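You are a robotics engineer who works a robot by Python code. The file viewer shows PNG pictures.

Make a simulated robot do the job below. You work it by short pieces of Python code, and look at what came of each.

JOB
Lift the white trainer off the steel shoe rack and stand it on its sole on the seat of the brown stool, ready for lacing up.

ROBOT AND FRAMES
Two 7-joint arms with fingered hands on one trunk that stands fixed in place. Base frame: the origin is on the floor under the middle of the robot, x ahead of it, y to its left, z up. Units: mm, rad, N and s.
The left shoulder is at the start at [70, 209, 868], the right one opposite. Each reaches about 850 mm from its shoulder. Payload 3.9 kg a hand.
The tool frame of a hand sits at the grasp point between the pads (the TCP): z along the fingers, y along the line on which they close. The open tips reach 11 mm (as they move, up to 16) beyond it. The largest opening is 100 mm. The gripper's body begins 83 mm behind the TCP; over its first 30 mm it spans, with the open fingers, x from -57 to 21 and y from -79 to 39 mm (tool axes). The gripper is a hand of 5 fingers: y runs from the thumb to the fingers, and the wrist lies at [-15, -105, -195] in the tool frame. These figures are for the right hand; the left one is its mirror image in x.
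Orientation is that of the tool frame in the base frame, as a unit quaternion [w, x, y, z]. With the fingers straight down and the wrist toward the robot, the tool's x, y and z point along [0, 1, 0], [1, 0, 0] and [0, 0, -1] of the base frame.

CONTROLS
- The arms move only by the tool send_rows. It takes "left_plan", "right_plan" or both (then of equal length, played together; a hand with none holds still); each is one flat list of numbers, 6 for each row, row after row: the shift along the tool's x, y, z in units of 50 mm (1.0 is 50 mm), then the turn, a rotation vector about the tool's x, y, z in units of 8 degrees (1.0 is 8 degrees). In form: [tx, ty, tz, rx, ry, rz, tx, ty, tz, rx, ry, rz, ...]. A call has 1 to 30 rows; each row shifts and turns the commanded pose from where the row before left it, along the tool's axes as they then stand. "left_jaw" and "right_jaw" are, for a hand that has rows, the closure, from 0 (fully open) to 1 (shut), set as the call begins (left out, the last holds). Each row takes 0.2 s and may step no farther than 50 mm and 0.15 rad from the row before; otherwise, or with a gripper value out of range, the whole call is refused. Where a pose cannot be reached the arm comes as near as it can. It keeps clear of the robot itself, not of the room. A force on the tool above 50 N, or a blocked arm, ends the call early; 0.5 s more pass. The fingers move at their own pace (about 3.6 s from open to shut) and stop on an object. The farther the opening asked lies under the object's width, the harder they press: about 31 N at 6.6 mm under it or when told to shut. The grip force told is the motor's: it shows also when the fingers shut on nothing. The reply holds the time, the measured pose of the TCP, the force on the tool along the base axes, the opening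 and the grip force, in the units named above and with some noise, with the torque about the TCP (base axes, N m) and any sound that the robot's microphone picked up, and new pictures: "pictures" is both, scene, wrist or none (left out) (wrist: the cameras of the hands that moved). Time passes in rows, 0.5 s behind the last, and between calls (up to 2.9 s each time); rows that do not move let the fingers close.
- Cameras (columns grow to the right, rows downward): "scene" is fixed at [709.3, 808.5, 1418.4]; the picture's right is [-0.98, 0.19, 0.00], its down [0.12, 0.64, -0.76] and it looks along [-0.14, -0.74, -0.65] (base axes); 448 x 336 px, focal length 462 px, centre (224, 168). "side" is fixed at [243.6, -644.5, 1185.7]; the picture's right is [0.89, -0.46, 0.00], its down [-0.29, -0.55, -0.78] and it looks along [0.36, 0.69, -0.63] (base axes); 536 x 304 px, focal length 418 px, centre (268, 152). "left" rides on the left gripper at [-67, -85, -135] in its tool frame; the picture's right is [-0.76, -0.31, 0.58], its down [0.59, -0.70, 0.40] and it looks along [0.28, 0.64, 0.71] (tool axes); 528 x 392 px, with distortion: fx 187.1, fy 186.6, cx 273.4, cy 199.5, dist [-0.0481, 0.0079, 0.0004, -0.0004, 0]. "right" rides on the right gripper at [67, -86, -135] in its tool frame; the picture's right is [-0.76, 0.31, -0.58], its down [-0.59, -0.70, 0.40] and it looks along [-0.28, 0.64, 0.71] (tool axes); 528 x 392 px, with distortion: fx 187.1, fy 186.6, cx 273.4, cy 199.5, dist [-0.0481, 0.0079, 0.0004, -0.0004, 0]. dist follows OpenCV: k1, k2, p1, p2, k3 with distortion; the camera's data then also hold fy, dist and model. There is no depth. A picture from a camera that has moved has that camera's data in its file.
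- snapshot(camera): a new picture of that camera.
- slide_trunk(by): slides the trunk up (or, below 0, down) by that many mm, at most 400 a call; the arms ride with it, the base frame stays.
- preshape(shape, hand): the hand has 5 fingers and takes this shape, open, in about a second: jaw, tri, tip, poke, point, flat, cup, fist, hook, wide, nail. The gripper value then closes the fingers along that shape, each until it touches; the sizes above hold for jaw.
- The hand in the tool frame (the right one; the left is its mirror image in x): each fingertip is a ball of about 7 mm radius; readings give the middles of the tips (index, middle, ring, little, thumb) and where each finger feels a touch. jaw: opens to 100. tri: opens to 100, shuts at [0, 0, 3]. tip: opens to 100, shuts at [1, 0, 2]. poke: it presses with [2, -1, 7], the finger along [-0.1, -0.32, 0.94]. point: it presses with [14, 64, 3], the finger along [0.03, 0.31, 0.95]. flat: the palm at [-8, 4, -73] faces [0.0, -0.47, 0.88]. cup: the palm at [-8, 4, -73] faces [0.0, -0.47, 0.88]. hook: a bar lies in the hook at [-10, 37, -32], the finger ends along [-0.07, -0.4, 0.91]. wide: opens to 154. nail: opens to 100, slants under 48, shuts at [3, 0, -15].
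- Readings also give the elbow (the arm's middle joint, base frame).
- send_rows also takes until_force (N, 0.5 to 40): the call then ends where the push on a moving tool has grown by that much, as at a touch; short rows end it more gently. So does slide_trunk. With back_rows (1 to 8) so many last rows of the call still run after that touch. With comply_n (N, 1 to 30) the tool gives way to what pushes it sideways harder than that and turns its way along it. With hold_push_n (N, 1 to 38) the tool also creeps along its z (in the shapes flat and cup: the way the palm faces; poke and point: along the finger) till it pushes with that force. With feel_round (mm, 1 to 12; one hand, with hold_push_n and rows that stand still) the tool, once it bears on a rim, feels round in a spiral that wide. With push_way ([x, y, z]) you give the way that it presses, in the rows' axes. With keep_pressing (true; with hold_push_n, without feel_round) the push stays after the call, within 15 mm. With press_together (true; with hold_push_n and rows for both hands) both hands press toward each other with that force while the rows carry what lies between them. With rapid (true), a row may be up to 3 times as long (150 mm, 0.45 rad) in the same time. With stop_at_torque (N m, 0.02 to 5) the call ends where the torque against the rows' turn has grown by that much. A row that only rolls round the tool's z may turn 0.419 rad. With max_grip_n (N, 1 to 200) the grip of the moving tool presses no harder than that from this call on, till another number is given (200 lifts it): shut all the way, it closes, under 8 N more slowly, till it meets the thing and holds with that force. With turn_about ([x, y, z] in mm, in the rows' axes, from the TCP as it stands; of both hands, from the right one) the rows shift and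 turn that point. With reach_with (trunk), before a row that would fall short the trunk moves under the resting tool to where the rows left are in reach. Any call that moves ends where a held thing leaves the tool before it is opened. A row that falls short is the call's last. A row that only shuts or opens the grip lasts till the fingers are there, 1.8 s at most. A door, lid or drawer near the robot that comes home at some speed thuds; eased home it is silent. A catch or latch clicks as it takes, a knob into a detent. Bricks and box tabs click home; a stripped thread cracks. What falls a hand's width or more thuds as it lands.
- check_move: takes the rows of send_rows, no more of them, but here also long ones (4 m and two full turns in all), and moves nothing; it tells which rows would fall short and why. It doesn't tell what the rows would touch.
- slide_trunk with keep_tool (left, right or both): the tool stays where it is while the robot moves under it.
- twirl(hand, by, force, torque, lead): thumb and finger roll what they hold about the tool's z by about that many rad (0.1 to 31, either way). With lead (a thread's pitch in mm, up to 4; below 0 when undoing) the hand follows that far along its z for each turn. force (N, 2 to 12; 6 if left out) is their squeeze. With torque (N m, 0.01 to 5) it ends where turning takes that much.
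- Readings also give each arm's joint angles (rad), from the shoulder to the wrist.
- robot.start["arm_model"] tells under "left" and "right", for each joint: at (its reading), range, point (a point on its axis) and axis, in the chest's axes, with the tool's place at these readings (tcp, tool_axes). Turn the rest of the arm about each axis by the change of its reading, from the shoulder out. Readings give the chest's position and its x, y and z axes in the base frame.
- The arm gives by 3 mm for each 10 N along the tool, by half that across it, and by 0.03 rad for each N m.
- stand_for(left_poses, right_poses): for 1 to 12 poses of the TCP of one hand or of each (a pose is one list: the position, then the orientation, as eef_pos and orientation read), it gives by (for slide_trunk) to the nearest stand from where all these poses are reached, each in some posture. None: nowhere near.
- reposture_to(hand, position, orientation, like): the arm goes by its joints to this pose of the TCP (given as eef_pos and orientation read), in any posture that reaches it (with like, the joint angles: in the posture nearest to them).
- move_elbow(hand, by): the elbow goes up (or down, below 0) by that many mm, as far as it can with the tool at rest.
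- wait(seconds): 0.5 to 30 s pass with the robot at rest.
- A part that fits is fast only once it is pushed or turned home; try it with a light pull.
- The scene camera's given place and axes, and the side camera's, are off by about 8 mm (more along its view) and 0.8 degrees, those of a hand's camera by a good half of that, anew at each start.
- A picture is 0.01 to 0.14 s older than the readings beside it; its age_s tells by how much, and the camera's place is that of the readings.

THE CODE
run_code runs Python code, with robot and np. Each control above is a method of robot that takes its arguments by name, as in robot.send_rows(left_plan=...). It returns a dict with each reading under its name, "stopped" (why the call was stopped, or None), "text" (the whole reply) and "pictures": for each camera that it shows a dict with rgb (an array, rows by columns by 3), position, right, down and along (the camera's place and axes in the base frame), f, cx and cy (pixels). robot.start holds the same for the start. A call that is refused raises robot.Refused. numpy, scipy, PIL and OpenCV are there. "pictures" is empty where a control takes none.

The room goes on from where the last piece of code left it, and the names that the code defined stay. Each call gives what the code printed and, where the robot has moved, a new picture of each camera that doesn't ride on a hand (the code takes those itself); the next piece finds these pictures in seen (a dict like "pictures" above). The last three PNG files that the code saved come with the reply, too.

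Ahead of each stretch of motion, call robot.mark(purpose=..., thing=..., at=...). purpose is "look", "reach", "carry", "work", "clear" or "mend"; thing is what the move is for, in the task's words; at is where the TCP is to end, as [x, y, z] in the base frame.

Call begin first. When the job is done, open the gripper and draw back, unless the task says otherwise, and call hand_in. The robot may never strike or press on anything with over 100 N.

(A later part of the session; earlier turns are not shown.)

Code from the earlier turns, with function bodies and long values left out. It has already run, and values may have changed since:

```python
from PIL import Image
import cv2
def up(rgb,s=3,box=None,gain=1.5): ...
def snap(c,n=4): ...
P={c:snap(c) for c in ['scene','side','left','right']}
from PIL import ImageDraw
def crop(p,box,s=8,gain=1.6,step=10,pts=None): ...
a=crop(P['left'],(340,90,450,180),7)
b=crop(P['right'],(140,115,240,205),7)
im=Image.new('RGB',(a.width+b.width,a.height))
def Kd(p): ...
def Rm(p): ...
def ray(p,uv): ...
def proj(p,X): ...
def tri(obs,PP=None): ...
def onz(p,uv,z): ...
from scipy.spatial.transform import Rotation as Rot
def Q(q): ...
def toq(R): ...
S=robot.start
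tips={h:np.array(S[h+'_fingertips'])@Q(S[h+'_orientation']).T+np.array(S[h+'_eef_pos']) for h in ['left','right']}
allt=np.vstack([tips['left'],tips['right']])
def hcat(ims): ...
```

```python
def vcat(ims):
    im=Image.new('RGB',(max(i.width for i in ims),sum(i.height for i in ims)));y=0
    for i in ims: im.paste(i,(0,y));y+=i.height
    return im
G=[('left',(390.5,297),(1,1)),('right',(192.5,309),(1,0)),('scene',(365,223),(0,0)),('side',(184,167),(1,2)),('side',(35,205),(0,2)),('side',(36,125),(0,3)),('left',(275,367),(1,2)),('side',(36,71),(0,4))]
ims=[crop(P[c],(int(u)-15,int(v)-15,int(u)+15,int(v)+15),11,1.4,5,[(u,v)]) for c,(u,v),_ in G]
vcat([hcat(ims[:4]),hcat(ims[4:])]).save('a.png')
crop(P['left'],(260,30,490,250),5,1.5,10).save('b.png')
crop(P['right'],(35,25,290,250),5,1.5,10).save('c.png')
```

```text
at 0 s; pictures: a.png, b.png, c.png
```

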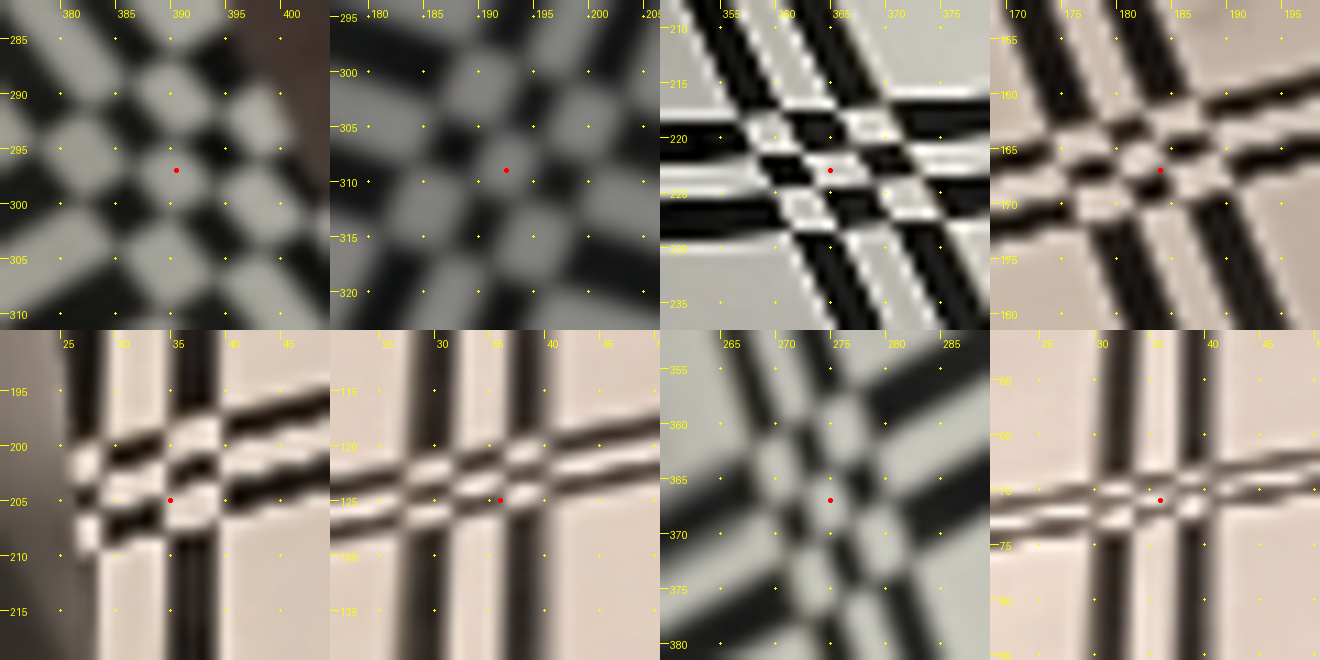

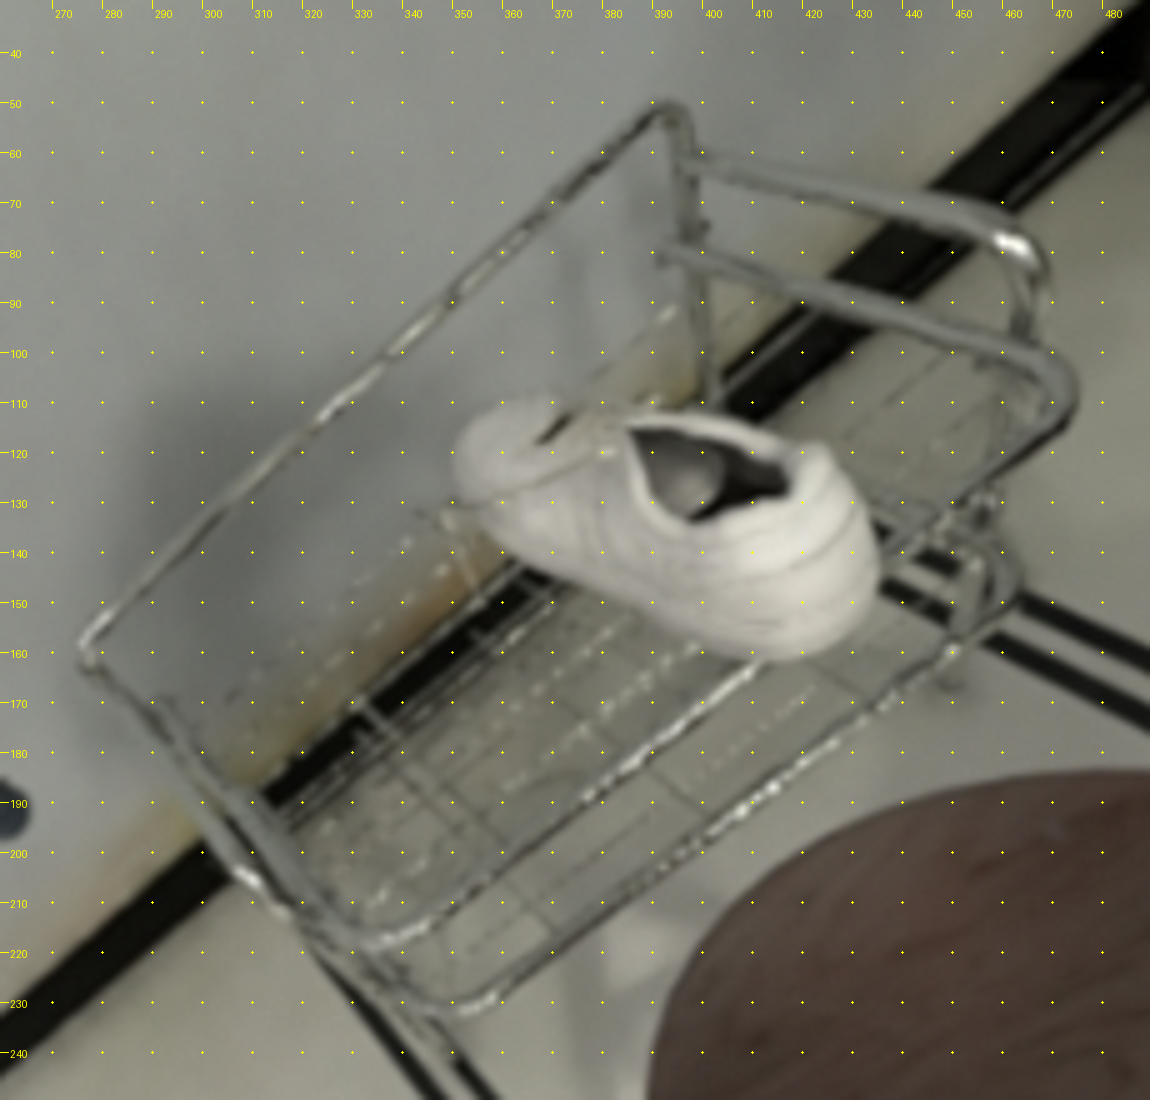

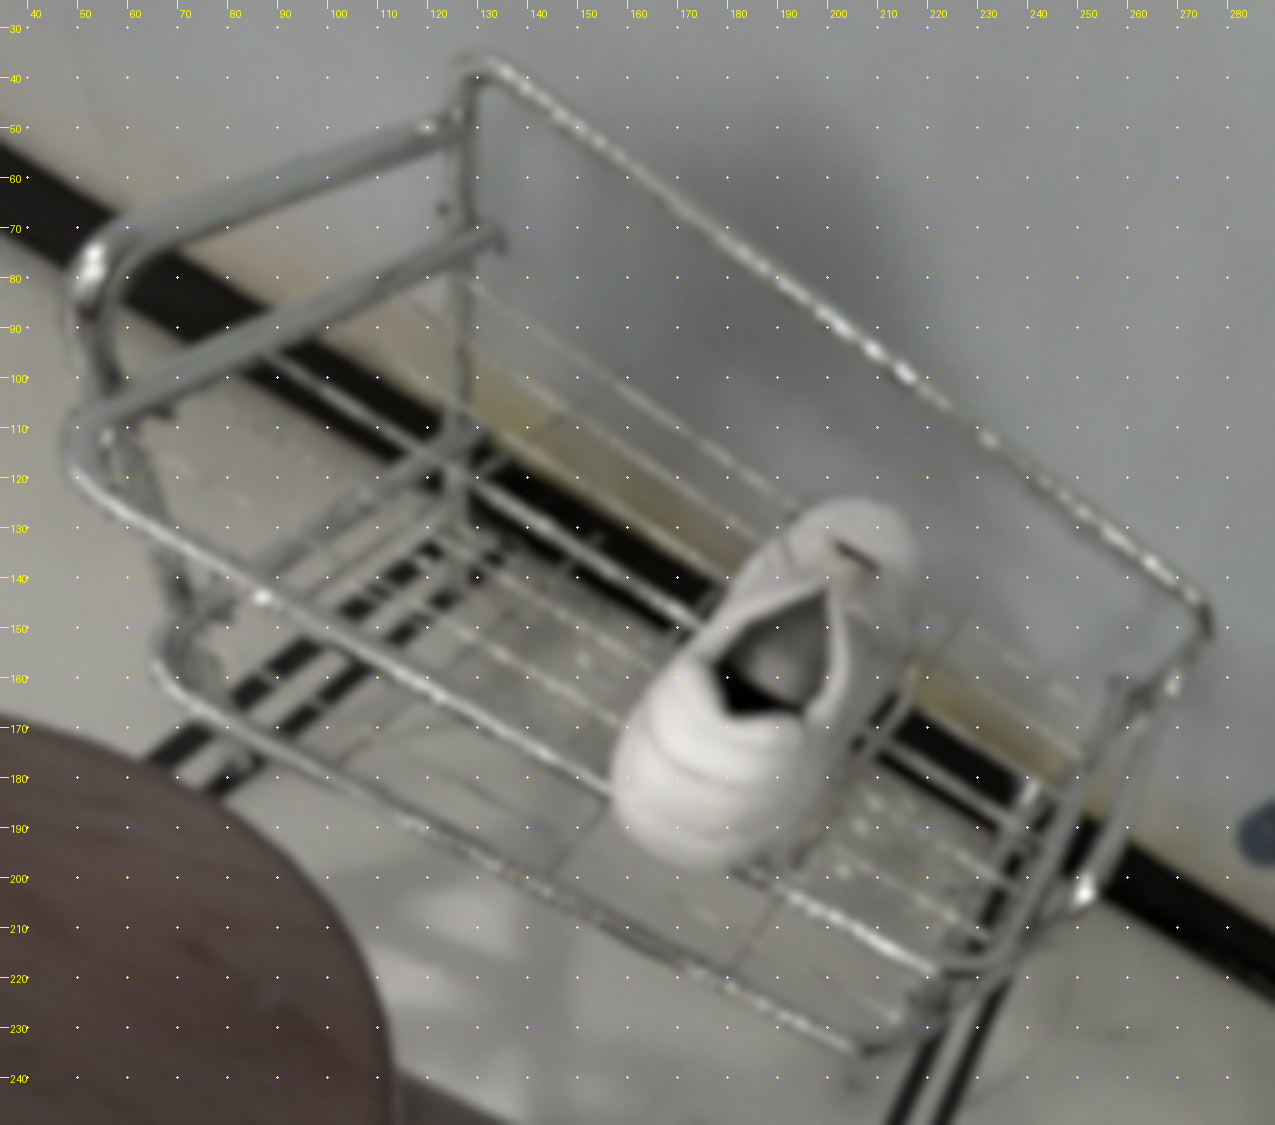

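```python
from scipy.optimize import least_squares
G=[('left',(390.2,297.6),(1,1)),('right',(192.5,308.3),(1,0)),('scene',(365.5,222.9),(0,0)),('side',(182.2,166.1),(1,2)),('side',(31.6,203.5),(0,2)),('side',(34,123.5),(0,3)),('left',(274.8,367.3),(1,2)),('side',(35.5,70.6),(0,4))]
T=[('scene',tips['right'][0],(194,103),1),('scene',tips['right'][4],(234,103),1),('scene',tips['left'][2],(199.5,212),1),('scene',tips['left'][4],(257.5,203.5),1),
('side',tips['left'][0],(253,61),1),('side',tips['left'][4],(202.5,68),1.5),('side',tips['right'][4],(282,234),1.5),
('left',tips['left'][0],(260,192),2),('left',tips['left'][1],(250.5,201.5),2),('left',tips['left'][2],(238,208),2),('left',tips['left'][4],(298,303),4),
('right',tips['right'][0],(287.5,192.5),2),('right',tips['right'][1],(297.5,202),2),('right',tips['right'][2],(311,209),2),('right',tips['right'][4],(247.5,308),4)]
F={'throat':{'scene':(127.5,206),'side':(388,220.5),'left':(385,115),'right':(200,142)},
'slitL':{'scene':(106.5,219),'side':(401,216.5),'left':(366.5,118.5),'right':(201,132.5)},
'slitR':{'scene':(107,210),'side':(410,225),'left':(374,112),'right':(210.5,138.5)},
'rackL':{'side':(378,132.5),'left':(276.5,159.5),'right':(129.5,37.5),'scene':(44.5,303)},
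'rackR':{'side':(513,261),'left':(393.5,51),'right':(275.5,146.5),'scene':(75,170)}}
C={'scene':[(204.5,235),(207,221),(222,206.5),(240,199.8),(270,200),(290,209),(303,222),(306.5,243),(300,259),(280,271.5),(255,275.7),(232,272),(212,259)],
'side':[(157,240),(161,222),(175,206.5),(200,193),(225,189.7),(250,194),(270,207),(280,250),(268,270),(245,283),(215,288),(190,283),(165,267)],
'left':[(480,183.3),(450,187),(420,198.5),(400,217),(390,240)],'right':[(40,168),(70,178),(95,195.5),(108,214),(113,240)]}
cams=list(P)
def adj(p,x):
    q=dict(p);R=Rot.from_rotvec(x[:3]).as_matrix()@Rm(p)
    q['right'],q['down'],q['along']=R; q['position']=np.array(p['position'])+Rm(p).T@x[3:]; return q
def res(x,show=False):
    PP={c:adj(P[c],x[6*i:6*i+6]) for i,c in enumerate(cams)}; r=[]
    for i,c in enumerate(cams):
        k=1 if i<2 else .6
        r+=list(x[6*i:6*i+3]/(.012*k))+list(x[6*i+3:6*i+6]/(np.array([6,6,10])*k))
    ox,oy,th,L,L2=x[24:29]
    for c,uv,(i,j) in G:
        X=[ox+L*i*np.cos(th)-L2*j*np.sin(th),oy+L*i*np.sin(th)+L2*j*np.cos(th),0]; r+=list((proj(PP[c],X)[0]-uv)/.5)
    for c,X,uv,s in T: r+=list((proj(PP[c],X)[0]-uv)/s)
    cx,cy,cz,cr=x[29:33]
    for c in C:
        for uv in C[c]:
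            X=onz(PP[c],uv,cz); r.append((np.hypot(X[0]-cx,X[1]-cy)-cr)/3)
    for k,(n,o) in enumerate(F.items()):
        for c,uv in o.items(): r+=list((proj(PP[c],x[33+3*k:36+3*k])[0]-uv)/.9)
    return PP if show else np.array(r)
x0=np.r_[np.zeros(24),-107,-356,-.1,600,600,450,0,480,145,np.concatenate([tri(o)[0] for o in F.values()])]
sol=least_squares(res,x0,x_scale='jac');x=sol.x;PA=res(x,True);CX={c:x[6*i:6*i+6] for i,c in enumerate(cams)}
np.set_printoptions(suppress=True,precision=3,linewidth=150)
print(x[:24].reshape(4,6));print(x[24:29],'stool',x[29:33]);print(x[33:].reshape(-1,3));print(sol.fun.round(1))
print(np.sqrt(np.diag(np.linalg.inv(sol.jac.T@sol.jac)))[24:])
```

```text
[[-0.015 -0.007 -0.015  2.623 -4.415  7.06 ]
 [-0.005 -0.012  0.001  0.49   1.652  0.995]
 [ 0.007 -0.006  0.005  1.788 -3.082 -1.525]
 [-0.003  0.006 -0.005 -3.393 -0.156  5.27 ]]
[-133.486 -388.167   -0.091  599.582  600.101] stool [449.671 -39.084 445.274 144.095]
[[ 795.878 -201.292  469.384]
 [ 856.812 -188.794  440.949]
 [ 855.027 -218.922  442.369]
 [1004.442   84.469  463.85 ]
 [ 952.485 -409.524  468.669]]
[-1.3 -0.5 -1.2  0.4 -0.7  0.7 -0.4 -1.   0.1  0.1  0.3  0.1  0.9 -0.8  0.7  0.5 -0.9 -0.3 -0.4  0.9 -0.7 -0.9 -0.   0.9 -0.1  0.4 -0.  -0.5  0.
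 -0.3 -0.1  0.2 -0.2  0.4  0.1 -0.6  0.3 -0.1  0.4 -0.1  0.5  0.9  0.1  0.   0.2  0.3 -0.4 -1.  -0.1  0.3 -0.4  0.2  0.2  0.  -0.  -0.5  0.2 -0.2
 -0.1 -0.  -0.1 -0.  -0.1  0.1 -0.2 -0.3 -0.5  0.2  0.6 -0.1 -0.6  0.6 -0.  -0.3  0.6  0.5  0.8 -0.4  0.3 -0.7 -0.3  1.   1.5 -0.6  0.7  0.2  0.4
 -0.3 -0.5 -1.3 -0.5  0.9  0.2 -0.4 -1.  -0.3 -0.2 -0.2  0.2 -0.  -0.1 -0.5  0.2  0.4  0.3 -0.2 -0.9  0.  -0.3  0.   0.5 -0.3 -0.4  0.   0.7 -0.
  0.8 -0.2  0.1  0.5 -0.1 -0.2  0.6  1.5  0.1 -0.5  0.4 -0.8  0.4 -0.1 -0.4  0.4  0.1  0.2 -0.1 -0.1 -0.5 -0.4 -0.4  0.1 -1.1  0.4  0.   1.2 -0.5
 -1.5]
[3.989 3.43  0.003 2.812 2.737 1.492 1.544 1.708 0.808 2.304 1.91  2.784 2.577 2.049 3.046 2.587 2.079 3.057 3.006 2.373 3.1   3.146 2.599 3.279]
at 0 s; pictures: none, as the robot has not moved
```

```python
def cv(pts,box,s,off=0): return np.array([((a-off)/s+box[0]-.5,b/s+box[1]-.5) for a,b in pts])
SIL={'scene':cv([(122,440),(130,395),(175,355),(235,315),(310,287),(380,270),(450,255),(510,235),(570,212),(660,205),(700,195),(740,182),(770,190),(815,235),(850,295),(865,350),(860,410),(830,445),(770,472),(650,495),(540,512),(440,538),(330,550),(240,540),(170,520),(135,490)],(65,175),8),
'side':cv([(110,545),(120,490),(160,420),(190,360),(235,310),(300,290),(390,280),(520,268),(580,240),(650,225),(760,220),(820,232),(880,275),(910,340),(905,400),(865,465),(790,525),(680,580),(540,625),(420,670),(320,697),(240,695),(170,660),(125,610)],(320,185),8),
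'left':cv([(72,225),(85,180),(125,148),(185,133),(240,145),(320,155),(400,155),(470,170),(540,200),(590,200),(625,255),(660,310),(673,385),(655,445),(610,490),(540,507),(470,497),(400,470),(330,425),(250,392),(170,360),(110,310),(80,270)],(340,90),7),
'right':cv([(1230,67),(1280,80),(1310,115),(1318,160),(1308,220),(1290,290),(1255,360),(1220,430),(1180,490),(1130,545),(1075,578),(1010,588),(950,570),(905,525),(890,465),(905,400),(950,335),(995,280),(1045,215),(1075,165),(1130,115),(1180,78)],(140,115),7,770)}
from matplotlib.path import Path
gx,gy,gz=np.meshgrid(np.arange(640,980,3.),np.arange(-280,-120,2.),np.arange(330,500,3.),indexing='ij')
X=np.c_[gx.ravel(),gy.ravel(),gz.ravel()];ins=np.ones(len(X),bool)
for c in SIL:
    idx=np.where(ins)[0]; ins[idx]=Path(SIL[c]).contains_points(proj(PA[c],X[idx]))
H=X[ins]
import matplotlib; matplotlib.use('Agg'); import matplotlib.pyplot as plt
fig,ax=plt.subplots(3,4,figsize=(16,11));ax=ax.ravel()
ax[0].scatter(H[:,0],H[:,1],c=H[:,2],s=4);ax[1].scatter(H[:,0],H[:,2],s=4)
for a,xx in zip(ax[2:],[685,700,721,742,760,781,799,820,850,889]):
    m=H[:,0]==xx;a.scatter(H[m,1],H[m,2],s=6);a.set_title(xx);a.set_xlim(-270,-130);a.set_ylim(330,500)
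for a in ax:a.set_aspect('equal');a.grid()
plt.tight_layout();plt.savefig('a.png',dpi=85)
print('heel top',tri({'scene':(160,202),'side':(348,232),'left':(421,127),'right':(182,170)},PA))
print('collar L low',tri({'scene':(145,215.5),'left':(395,135),'right':(176,153)},PA))
print('collar R low',tri({'scene':(144,202),'side':(374,242),'right':(201,163),'left':(412,118)},PA))
print('shelf back L',tri({'side':(376,159),'right':(133,71)},PA))
print('shelf back R',tri({'scene':(78,192.5),'left':(393,79),'right':(260,162)},PA))
print('shelf front R',tri({'scene':(163,190),'left':(473,107),'right':(231,218)},PA))
print('shelf front L',tri({'scene':(163,307),'left':(333,217),'right':(49,113)},PA))
```

```text
Traceback (most recent call last):
  File "code7", line 7, in <module>
    from matplotlib.path import Path
ModuleNotFoundError: No module named 'matplotlib'
at 0 s; pictures: none, as the robot has not moved
```

```python
def proj(p,X):
    K,d=Kd(p); X=np.atleast_2d(np.array(X,float)); c=(X-p['position'])@Rm(p).T
    x=c[:,0]/c[:,2];y=c[:,1]/c[:,2];r=x*x+y*y;k=1+d[0]*r+d[1]*r*r
    return np.c_[(x*k+2*d[2]*x*y+d[3]*(r+2*x*x))*K[0,0]+K[0,2],(y*k+d[2]*(r+2*y*y)+2*d[3]*x*y)*K[1,1]+K[1,2]]
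gx,gy,gz=np.meshgrid(np.arange(640,980,3.),np.arange(-280,-120,2.),np.arange(330,500,3.),indexing='ij')
X=np.c_[gx.ravel(),gy.ravel(),gz.ravel()];ins=np.ones(len(X),bool)
for c in SIL:
    m=np.zeros((400*4,540*4),np.uint8);cv2.fillPoly(m,[np.round(SIL[c]*4).astype(np.int32)],1)
    uv=np.clip(np.round(proj(PA[c],X)*4).astype(int),0,[2159,1599]); ins&=m[uv[:,1],uv[:,0]]>0
H=X[ins]
zs=list(range(354,490,12));print('   ',zs)
for xx in range(661,960,15):
    s=''
    for z in zs:
        m=(H[:,0]==xx)&(H[:,2]==z); s+=(' %4d/%3d'%((H[m,1].min()+H[m,1].max())/2,np.ptp(H[m,1])) if m.any() else '     -   ')
    print(xx,s)
print('heel top',tri({'scene':(160,202),'side':(348,232),'left':(421,127),'right':(182,170)},PA))
print('collar L low',tri({'scene':(145,215.5),'left':(395,135),'right':(176,153)},PA))
print('collar R low',tri({'scene':(144,202),'side':(374,242),'right':(201,163),'left':(412,118)},PA))
print('shelf back L',tri({'side':(376,159),'right':(133,71)},PA))
print('shelf back R',tri({'scene':(78,192.5),'left':(393,79),'right':(260,162)},PA))
print('shelf front R',tri({'scene':(163,190),'left':(473,107),'right':(231,218)},PA))
print('shelf front L',tri({'scene':(163,307),'left':(333,217),'right':(49,113)},PA))
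```

```text
[354, 366, 378, 390, 402, 414, 426, 438, 450, 462, 474, 486]
661      -        -        -        -        -        -        -        -        -        -        -        -   
676      -        -    -194/ 28 -197/ 50 -196/ 48 -195/ 46 -196/ 40 -190/ 24 -184/  4     -        -        -   
691  -193/ 10 -197/ 42 -197/ 62 -197/ 74 -198/ 76 -198/ 72 -197/ 62 -196/ 56 -195/ 50 -194/ 40 -189/ 22 -185/  2
706  -199/ 34 -198/ 56 -198/ 76 -197/ 86 -199/ 86 -199/ 86 -198/ 80 -197/ 74 -195/ 66 -196/ 56 -193/ 42 -191/ 22
721  -202/ 44 -199/ 62 -198/ 80 -198/ 92 -200/ 92 -201/ 90 -202/ 88 -201/ 82 -200/ 72 -194/ 56 -191/ 38 -189/ 18
736  -202/ 48 -201/ 66 -200/ 84 -199/ 94 -200/ 92 -202/ 92 -204/ 88 -203/ 82 -198/ 68 -194/ 56 -192/ 32 -191/ 10
751  -204/ 52 -201/ 70 -200/ 84 -201/ 94 -201/ 94 -203/ 90 -204/ 88 -202/ 80 -199/ 70 -196/ 52 -195/ 30 -195/  6
766  -204/ 52 -202/ 72 -202/ 84 -202/ 96 -202/ 92 -203/ 90 -204/ 88 -203/ 82 -200/ 72 -200/ 48 -199/ 26 -198/  0
781  -205/ 54 -203/ 70 -203/ 86 -202/ 96 -202/ 92 -203/ 90 -204/ 88 -203/ 82 -202/ 64 -200/ 40 -199/ 14     -   
796  -206/ 56 -204/ 72 -204/ 88 -201/ 94 -202/ 92 -204/ 88 -204/ 88 -203/ 78 -201/ 54 -200/ 28 -199/  6     -   
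811  -206/ 60 -204/ 76 -204/ 92 -201/ 94 -202/ 92 -203/ 90 -204/ 88 -203/ 66 -202/ 44 -199/ 22 -197/  2     -   
826  -206/ 64 -204/ 80 -203/ 94 -201/ 94 -202/ 92 -203/ 90 -204/ 80 -202/ 60 -200/ 40 -199/ 22     -        -   
841  -207/ 66 -204/ 84 -203/ 94 -201/ 94 -202/ 92 -202/ 88 -202/ 72 -200/ 56 -200/ 36 -200/ 16     -        -   
856  -207/ 66 -205/ 82 -203/ 94 -201/ 94 -202/ 88 -203/ 82 -201/ 70 -200/ 52 -200/ 32 -201/ 10     -        -   
871  -208/ 64 -205/ 82 -203/ 90 -201/ 90 -201/ 82 -202/ 76 -200/ 64 -202/ 44 -203/ 22     -        -        -   
886  -210/ 60 -207/ 74 -203/ 82 -200/ 84 -201/ 78 -202/ 72 -202/ 56 -204/ 36 -203/ 10     -        -        -   
901  -212/ 52 -208/ 68 -203/ 78 -201/ 78 -201/ 70 -202/ 64 -204/ 48 -205/ 18     -        -        -        -   
916  -213/ 42 -210/ 56 -206/ 68 -202/ 68 -202/ 64 -202/ 48 -204/ 24     -        -        -        -        -   
931  -216/ 28 -211/ 42 -209/ 50 -205/ 54 -203/ 46 -203/ 18     -        -        -        -        -        -   
946  -221/  6 -219/ 14 -217/ 10 -213/  2     -        -        -        -        -        -        -        -   
heel top (array([ 694.7, -195.9,  473.9]), {'scene': array([ 1.3, -0.9]), 'side': array([2.7, 1.5]), 'left': array([-0.6,  0.8]), 'right': array([-2.2, -1.5])})
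collar L low (array([ 745.2, -170.2,  449.9]), {'scene': array([0.7, 0.1]), 'left': array([-0.9, -0.1]), 'right': array([0.5, 0.3])})
collar R low (array([ 744.3, -226.6,  453.2]), {'scene': array([ 0.4, -0.5]), 'side': array([ 1.9, -0.9]), 'right': array([-1.6,  1.9]), 'left': array([-1.1, -0.2])})
shelf back L (array([1010.6,   74.8,  367.7]), {'side': array([-0. ,  0.3]), 'right': array([-0.1, -0.3])})
shelf back R (array([ 962.6, -408.3,  366.2]), {'scene': array([-0. ,  0.2]), 'left': array([ 0.4, -0. ]), 'right': array([ 0.1, -0.3])})
shelf front R (array([ 687. , -365.7,  369.5]), {'scene': array([-1.5, -1.2]), 'left': array([0.2, 0.6]), 'right': array([-1.5,  0.9])})
shelf front L (array([732.6,  91.6, 375.7]), {'scene': array([-1.7, -1. ]), 'left': array([0. , 0.9]), 'right': array([-1.1,  0.7])})
at 0 s; pictures: none, as the robot has not moved
```

```python
from scipy.spatial.transform import Slerp
def ori(th,yaw,roll=0):
    t=np.radians(th);z=np.array([np.sin(t),0,-np.cos(t)]);y=np.array([0,1.,0]);R=np.c_[np.cross(y,z),y,z]
    return Rot.from_euler('z',yaw,degrees=True).as_matrix()@Rot.from_euler('x',roll,degrees=True).as_matrix()@R
def rows_from(p0,R0,poses):
    out=[]
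    for p,R in poses:
        out+=list(R0.T@(np.array(p)-p0)/50)+list(Rot.from_matrix(R0.T@R).as_rotvec()/np.radians(8)); p0,R0=np.array(p),R
    return [float(v) for v in out]
def ease(n,k=3):
    w=np.array([min(1,(i+1)/k,(n-i)/k) for i in range(n)]);return np.cumsum(w)/w.sum()
def line(p0,R0,p1,R1,n,k=3):
    rv=Rot.from_matrix(R0.T@R1).as_rotvec()
    return [(p0+(np.array(p1)-p0)*s,R0@Rot.from_rotvec(rv*s).as_matrix()) for s in ease(n,k)]
def pose(r): return np.array(r['right_eef_pos'],float),Q(r['right_orientation'])
Rg=ori(33,-6);pg=np.array([770,-202,422.]);ph=pg-105*Rg[:,2]
print(ph,'wrist',pg+Rg@[-15,-105,-195])
p0,R0=pose(S);print(np.degrees(Rot.from_matrix(R0.T@Rg).magnitude()))
pl=rows_from(p0,R0,line(p0,R0,ph+[0,0,220],Rg,14))
print(robot.check_move(right_plan=pl)['text'])
pl2=rows_from(p0,R0,line(p0,R0,ph+[0,0,220],Rg,14)+line(ph+[0,0,220],Rg,pg+[0,0,220],Rg,5,1)+[(pg+[8*i,0,220],Rg) for i in range(1,5)])
print(robot.check_move(right_plan=pl2)['text'])
print(robot.stand_for(right_poses=[list(pg)+toq(Rg),[418,-55,495]+toq(ori(33,22))])['text'])
```

```text
[ 713.126 -196.022  510.06 ] wrist [ 665.913 -296.638  593.71 ]
99.2845593216379
every row is in reach
right fingertips at the last pose, as now bent (base frame): [[714.0, -141.0, 728.0], [731.0, -141.0, 733.0], [743.0, -142.0, 746.0], [743.0, -146.0, 772.0], [709.0, -254.0, 728.0]]
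right hand would fall short: row 23 (row 23: the arm is stretched; short by 10.0 mm and 0.0 rad; no clear posture reaches the last pose from here; it does with the tool turned by [-0.052, -0.524, 0.0] rad about the base axes; with reach_with the robot looks for a place from which the rows are in reach)
right fingertips at the last pose, as now bent (base frame): [[803.0, -147.0, 640.0], [820.0, -147.0, 645.0], [832.0, -148.0, 658.0], [832.0, -152.0, 684.0], [798.0, -260.0, 640.0]]
by: None
at 0 s; pictures: scene, side
```

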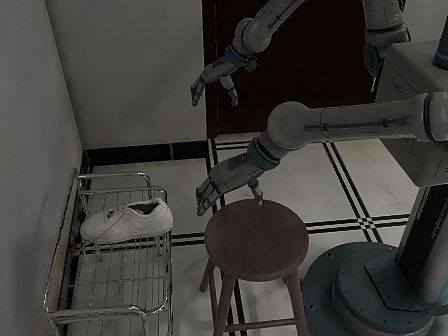

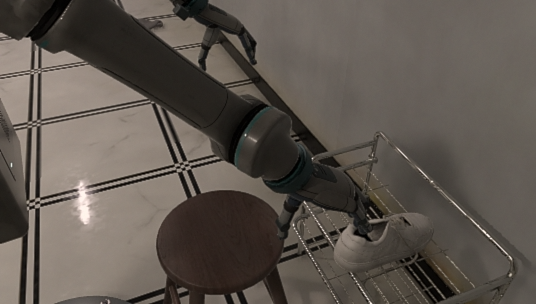

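```python
print('grasp',robot.stand_for(right_poses=[list(pg)+toq(Rg)])['text'])
print('grasp-20',robot.stand_for(right_poses=[list(pg-[20,0,0])+toq(Rg)])['text'])
print('hover',robot.stand_for(right_poses=[list(ph)+toq(Rg)])['text'])
for yw in [-6,22,45]:
    print('place',yw,robot.stand_for(right_poses=[[418,-55,495]+toq(ori(33,yw))])['text'])
    for dz in [70,220]:
        pl3=rows_from(p0,R0,[(ph+[0,0,220],Rg),(pg+[0,0,220],Rg),(pg+[-30,0,150+dz],Rg),(np.array([418,-55,570+dz]),ori(33,yw)),(np.array([418,-55,495+dz]),ori(33,yw))])
        print(dz,robot.check_move(right_plan=pl3)['text'].split('\n')[0])
```

```text
grasp by: None
grasp-20 by: -200.0
hover by: -200.0
place -6 by: 0.0
70 every row is in reach
220 every row is in reach
place 22 by: 0.0
70 every row is in reach
220 every row is in reach
place 45 by: 0.0
70 every row is in reach
220 every row is in reach
at 0 s; pictures: scene, side
```

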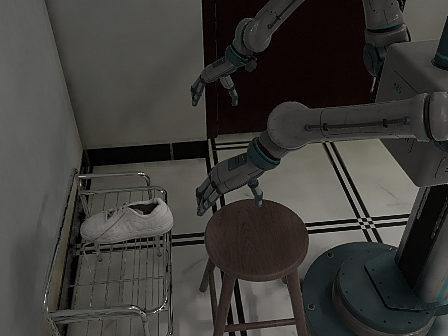

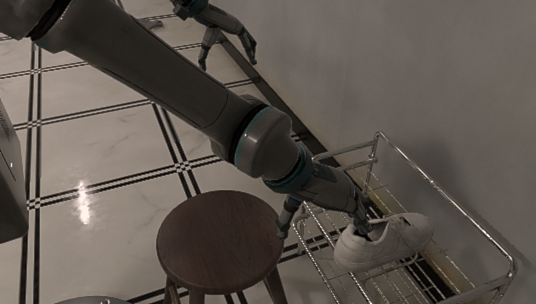

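```python
def snapA(c,n=3): return adj(snap(c,n),CX[c])
def brief(r):
    print('\n'.join(l for l in r['text'].split('\n') if not l.startswith('left_') and not l.startswith('chest axes')),'| stopped:',r['stopped'])
robot.mark(purpose='reach',thing='white trainer',at=[float(v) for v in pg])
r=robot.send_rows(right_plan=rows_from(p0,R0,line(p0,R0,ph+[0,0,240],Rg,15)),right_jaw=0)
brief(r)
P1={c:snapA(c) for c in ['right','side']}
if r['stopped'] is None:
    r=robot.slide_trunk(by=-240);print(r['text'])
    P2={c:snapA(c) for c in cams}
    hcat([up(P1['right']['rgb'],2,(0,0,400,392)),up(P2['right']['rgb'],2,(100,0,528,392))]).save('a.png');up(P2['left']['rgb'],2).save('b.png');up(P1['side']['rgb'],2).save('c.png')
```

```text
clock: 3.4
right_eef_pos: [712.0, -196.6, 750.6]
right_orientation: [0.285, 0.05, 0.957, -0.015]
right_contact_force: [0.1, 0.0, -0.4]
right_ft_torque: [-0.01, 0.01, 0.01]
right_width: 99.9
right_finger_force: 0.0
right_shape: jaw
right_fingertips: [[5.6, 55.1, 0.0], [-10.9, 57.4, 3.1], [-28.1, 57.0, -0.3], [-42.5, 52.5, -20.8], [-0.5, -57.8, 2.5]]
right_joint angles: [1.981, 0.756, 1.061, 1.222, -0.476, -0.885, -1.304]
right_elbow: [281.2, -389.0, 947.4]
right joints allow a turn about the tool's z of: [1.745, -1.047]
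trunk travel left (down, up): [-509.0, 331.0]
chest position: [-0.1, 0.1, 868.1] | stopped: None
clock: 7.0
left_eef_pos: [565.4, 140.7, 525.0]
left_orientation: [0.001, 0.771, 0.637, 0.001]
left_contact_force: [0.2, 0.1, 0.0]
left_ft_torque: [0.01, -0.01, 0.01]
left_width: 99.9
left_finger_force: 0.1
left_shape: jaw
left_fingertips: [[-5.8, 55.9, -0.3], [11.3, 56.8, 3.9], [28.7, 58.1, 0.7], [43.1, 54.6, -20.5], [0.2, -57.9, 3.3]]
left_joint angles: [2.649, 0.627, 0.545, 1.936, 1.599, 0.77, -2.505]
left_elbow: [206.0, 362.3, 827.5]
right_eef_pos: [712.1, -195.5, 512.5]
right_orientation: [0.285, 0.05, 0.957, -0.015]
right_contact_force: [0.5, 0.2, -0.5]
right_ft_torque: [0.0, -0.02, 0.01]
right_width: 99.9
right_finger_force: 0.0
right_shape: jaw
right_fingertips: [[5.6, 55.1, 0.0], [-10.9, 57.4, 3.1], [-28.1, 57.0, -0.3], [-42.5, 52.5, -20.8], [-0.5, -57.8, 2.5]]
right_joint angles: [1.977, 0.759, 1.072, 1.223, -0.49, -0.887, -1.293]
right_elbow: [282.7, -386.5, 702.8]
trunk travel left (down, up): [-269.0, 571.0]
chest position: [0.4, -0.6, 628.4]
chest axes: [[1.0, 0.0, -0.0001], [0.0, 1.0, 0.0], [0.0001, 0.0, 1.0]]
at 7 s; pictures: scene, side, a.png, b.png, c.png
```

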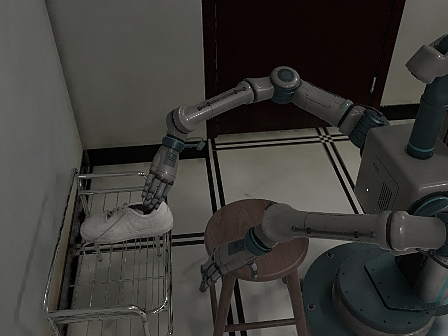

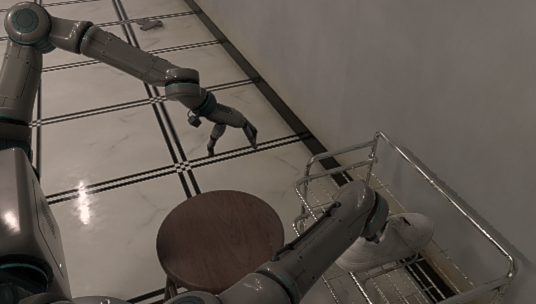

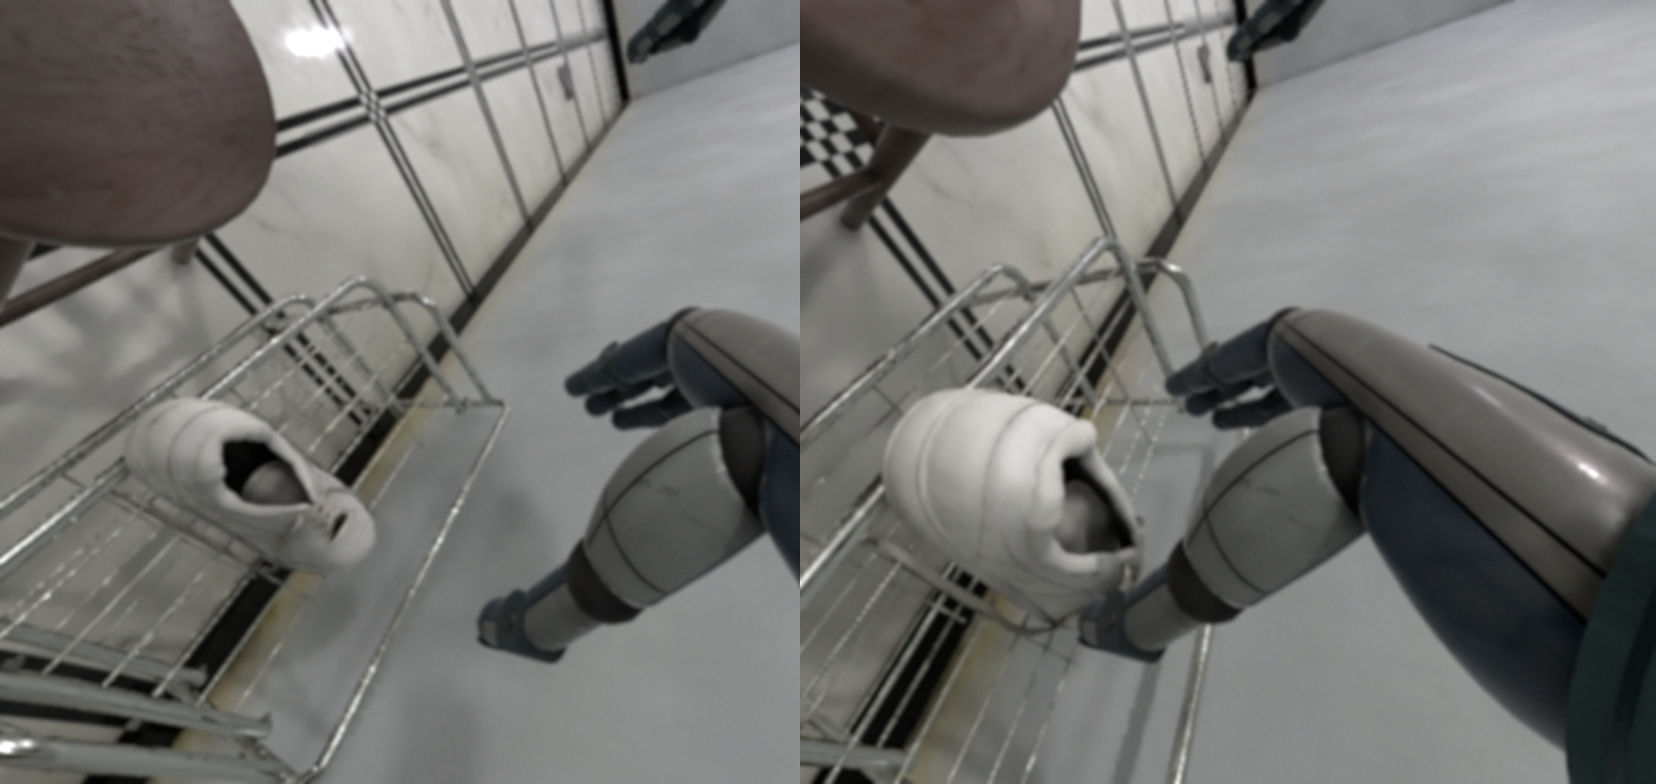

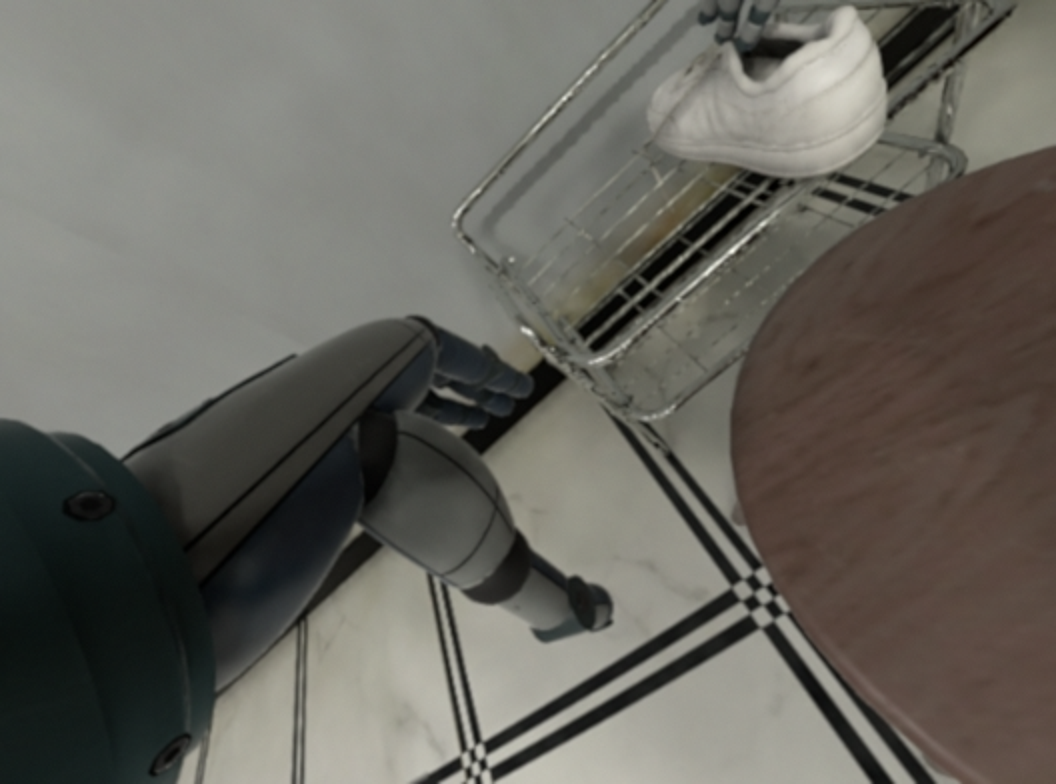

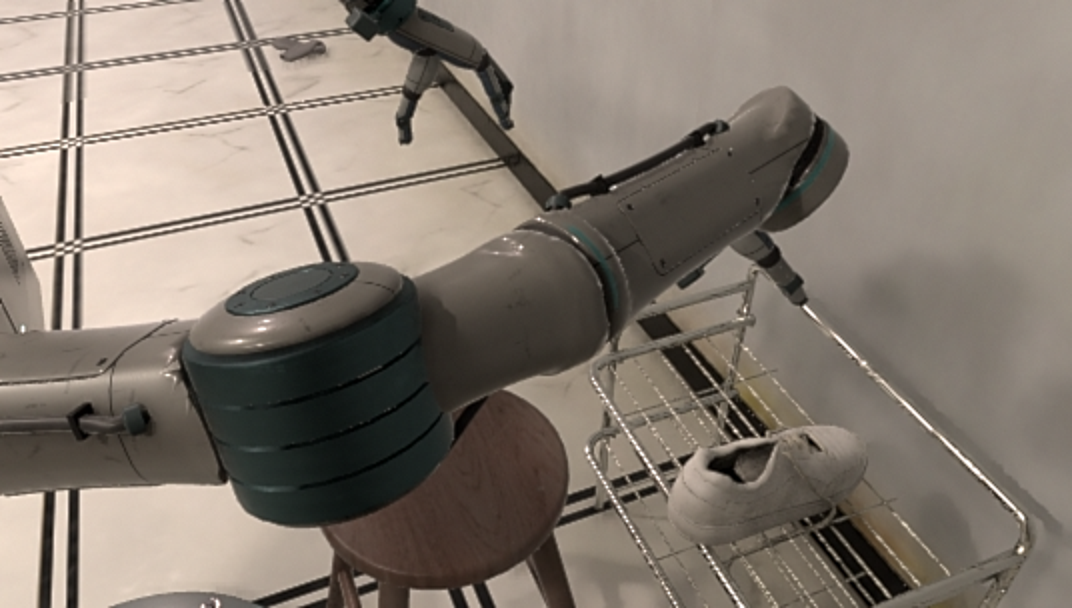

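```python
FX=np.array([[795.9,-201.3,469.4],[856.8,-188.8,440.9],[855,-218.9,442.4],[694.7,-195.9,473.9],[745.2,-170.2,449.9],[744.3,-226.6,453.2],[1004.4,84.5,463.9]])
crop(P1['right'],(50,180,200,310),7,1.5,10,proj(P1['right'],FX)).save('a.png')
crop(P2['right'],(125,180,295,340),6,1.5,10,proj(P2['right'],FX)).save('b.png')
crop(P2['left'],(310,0,455,105),7,1.5,10,proj(P2['left'],FX)).save('c.png')
print(P1['right']['position'],P2['right']['position'])
```

```text
[ 577.362 -265.79   823.329] [ 575.96  -264.989  583.928]
at 7 s; pictures: a.png, b.png, c.png
```

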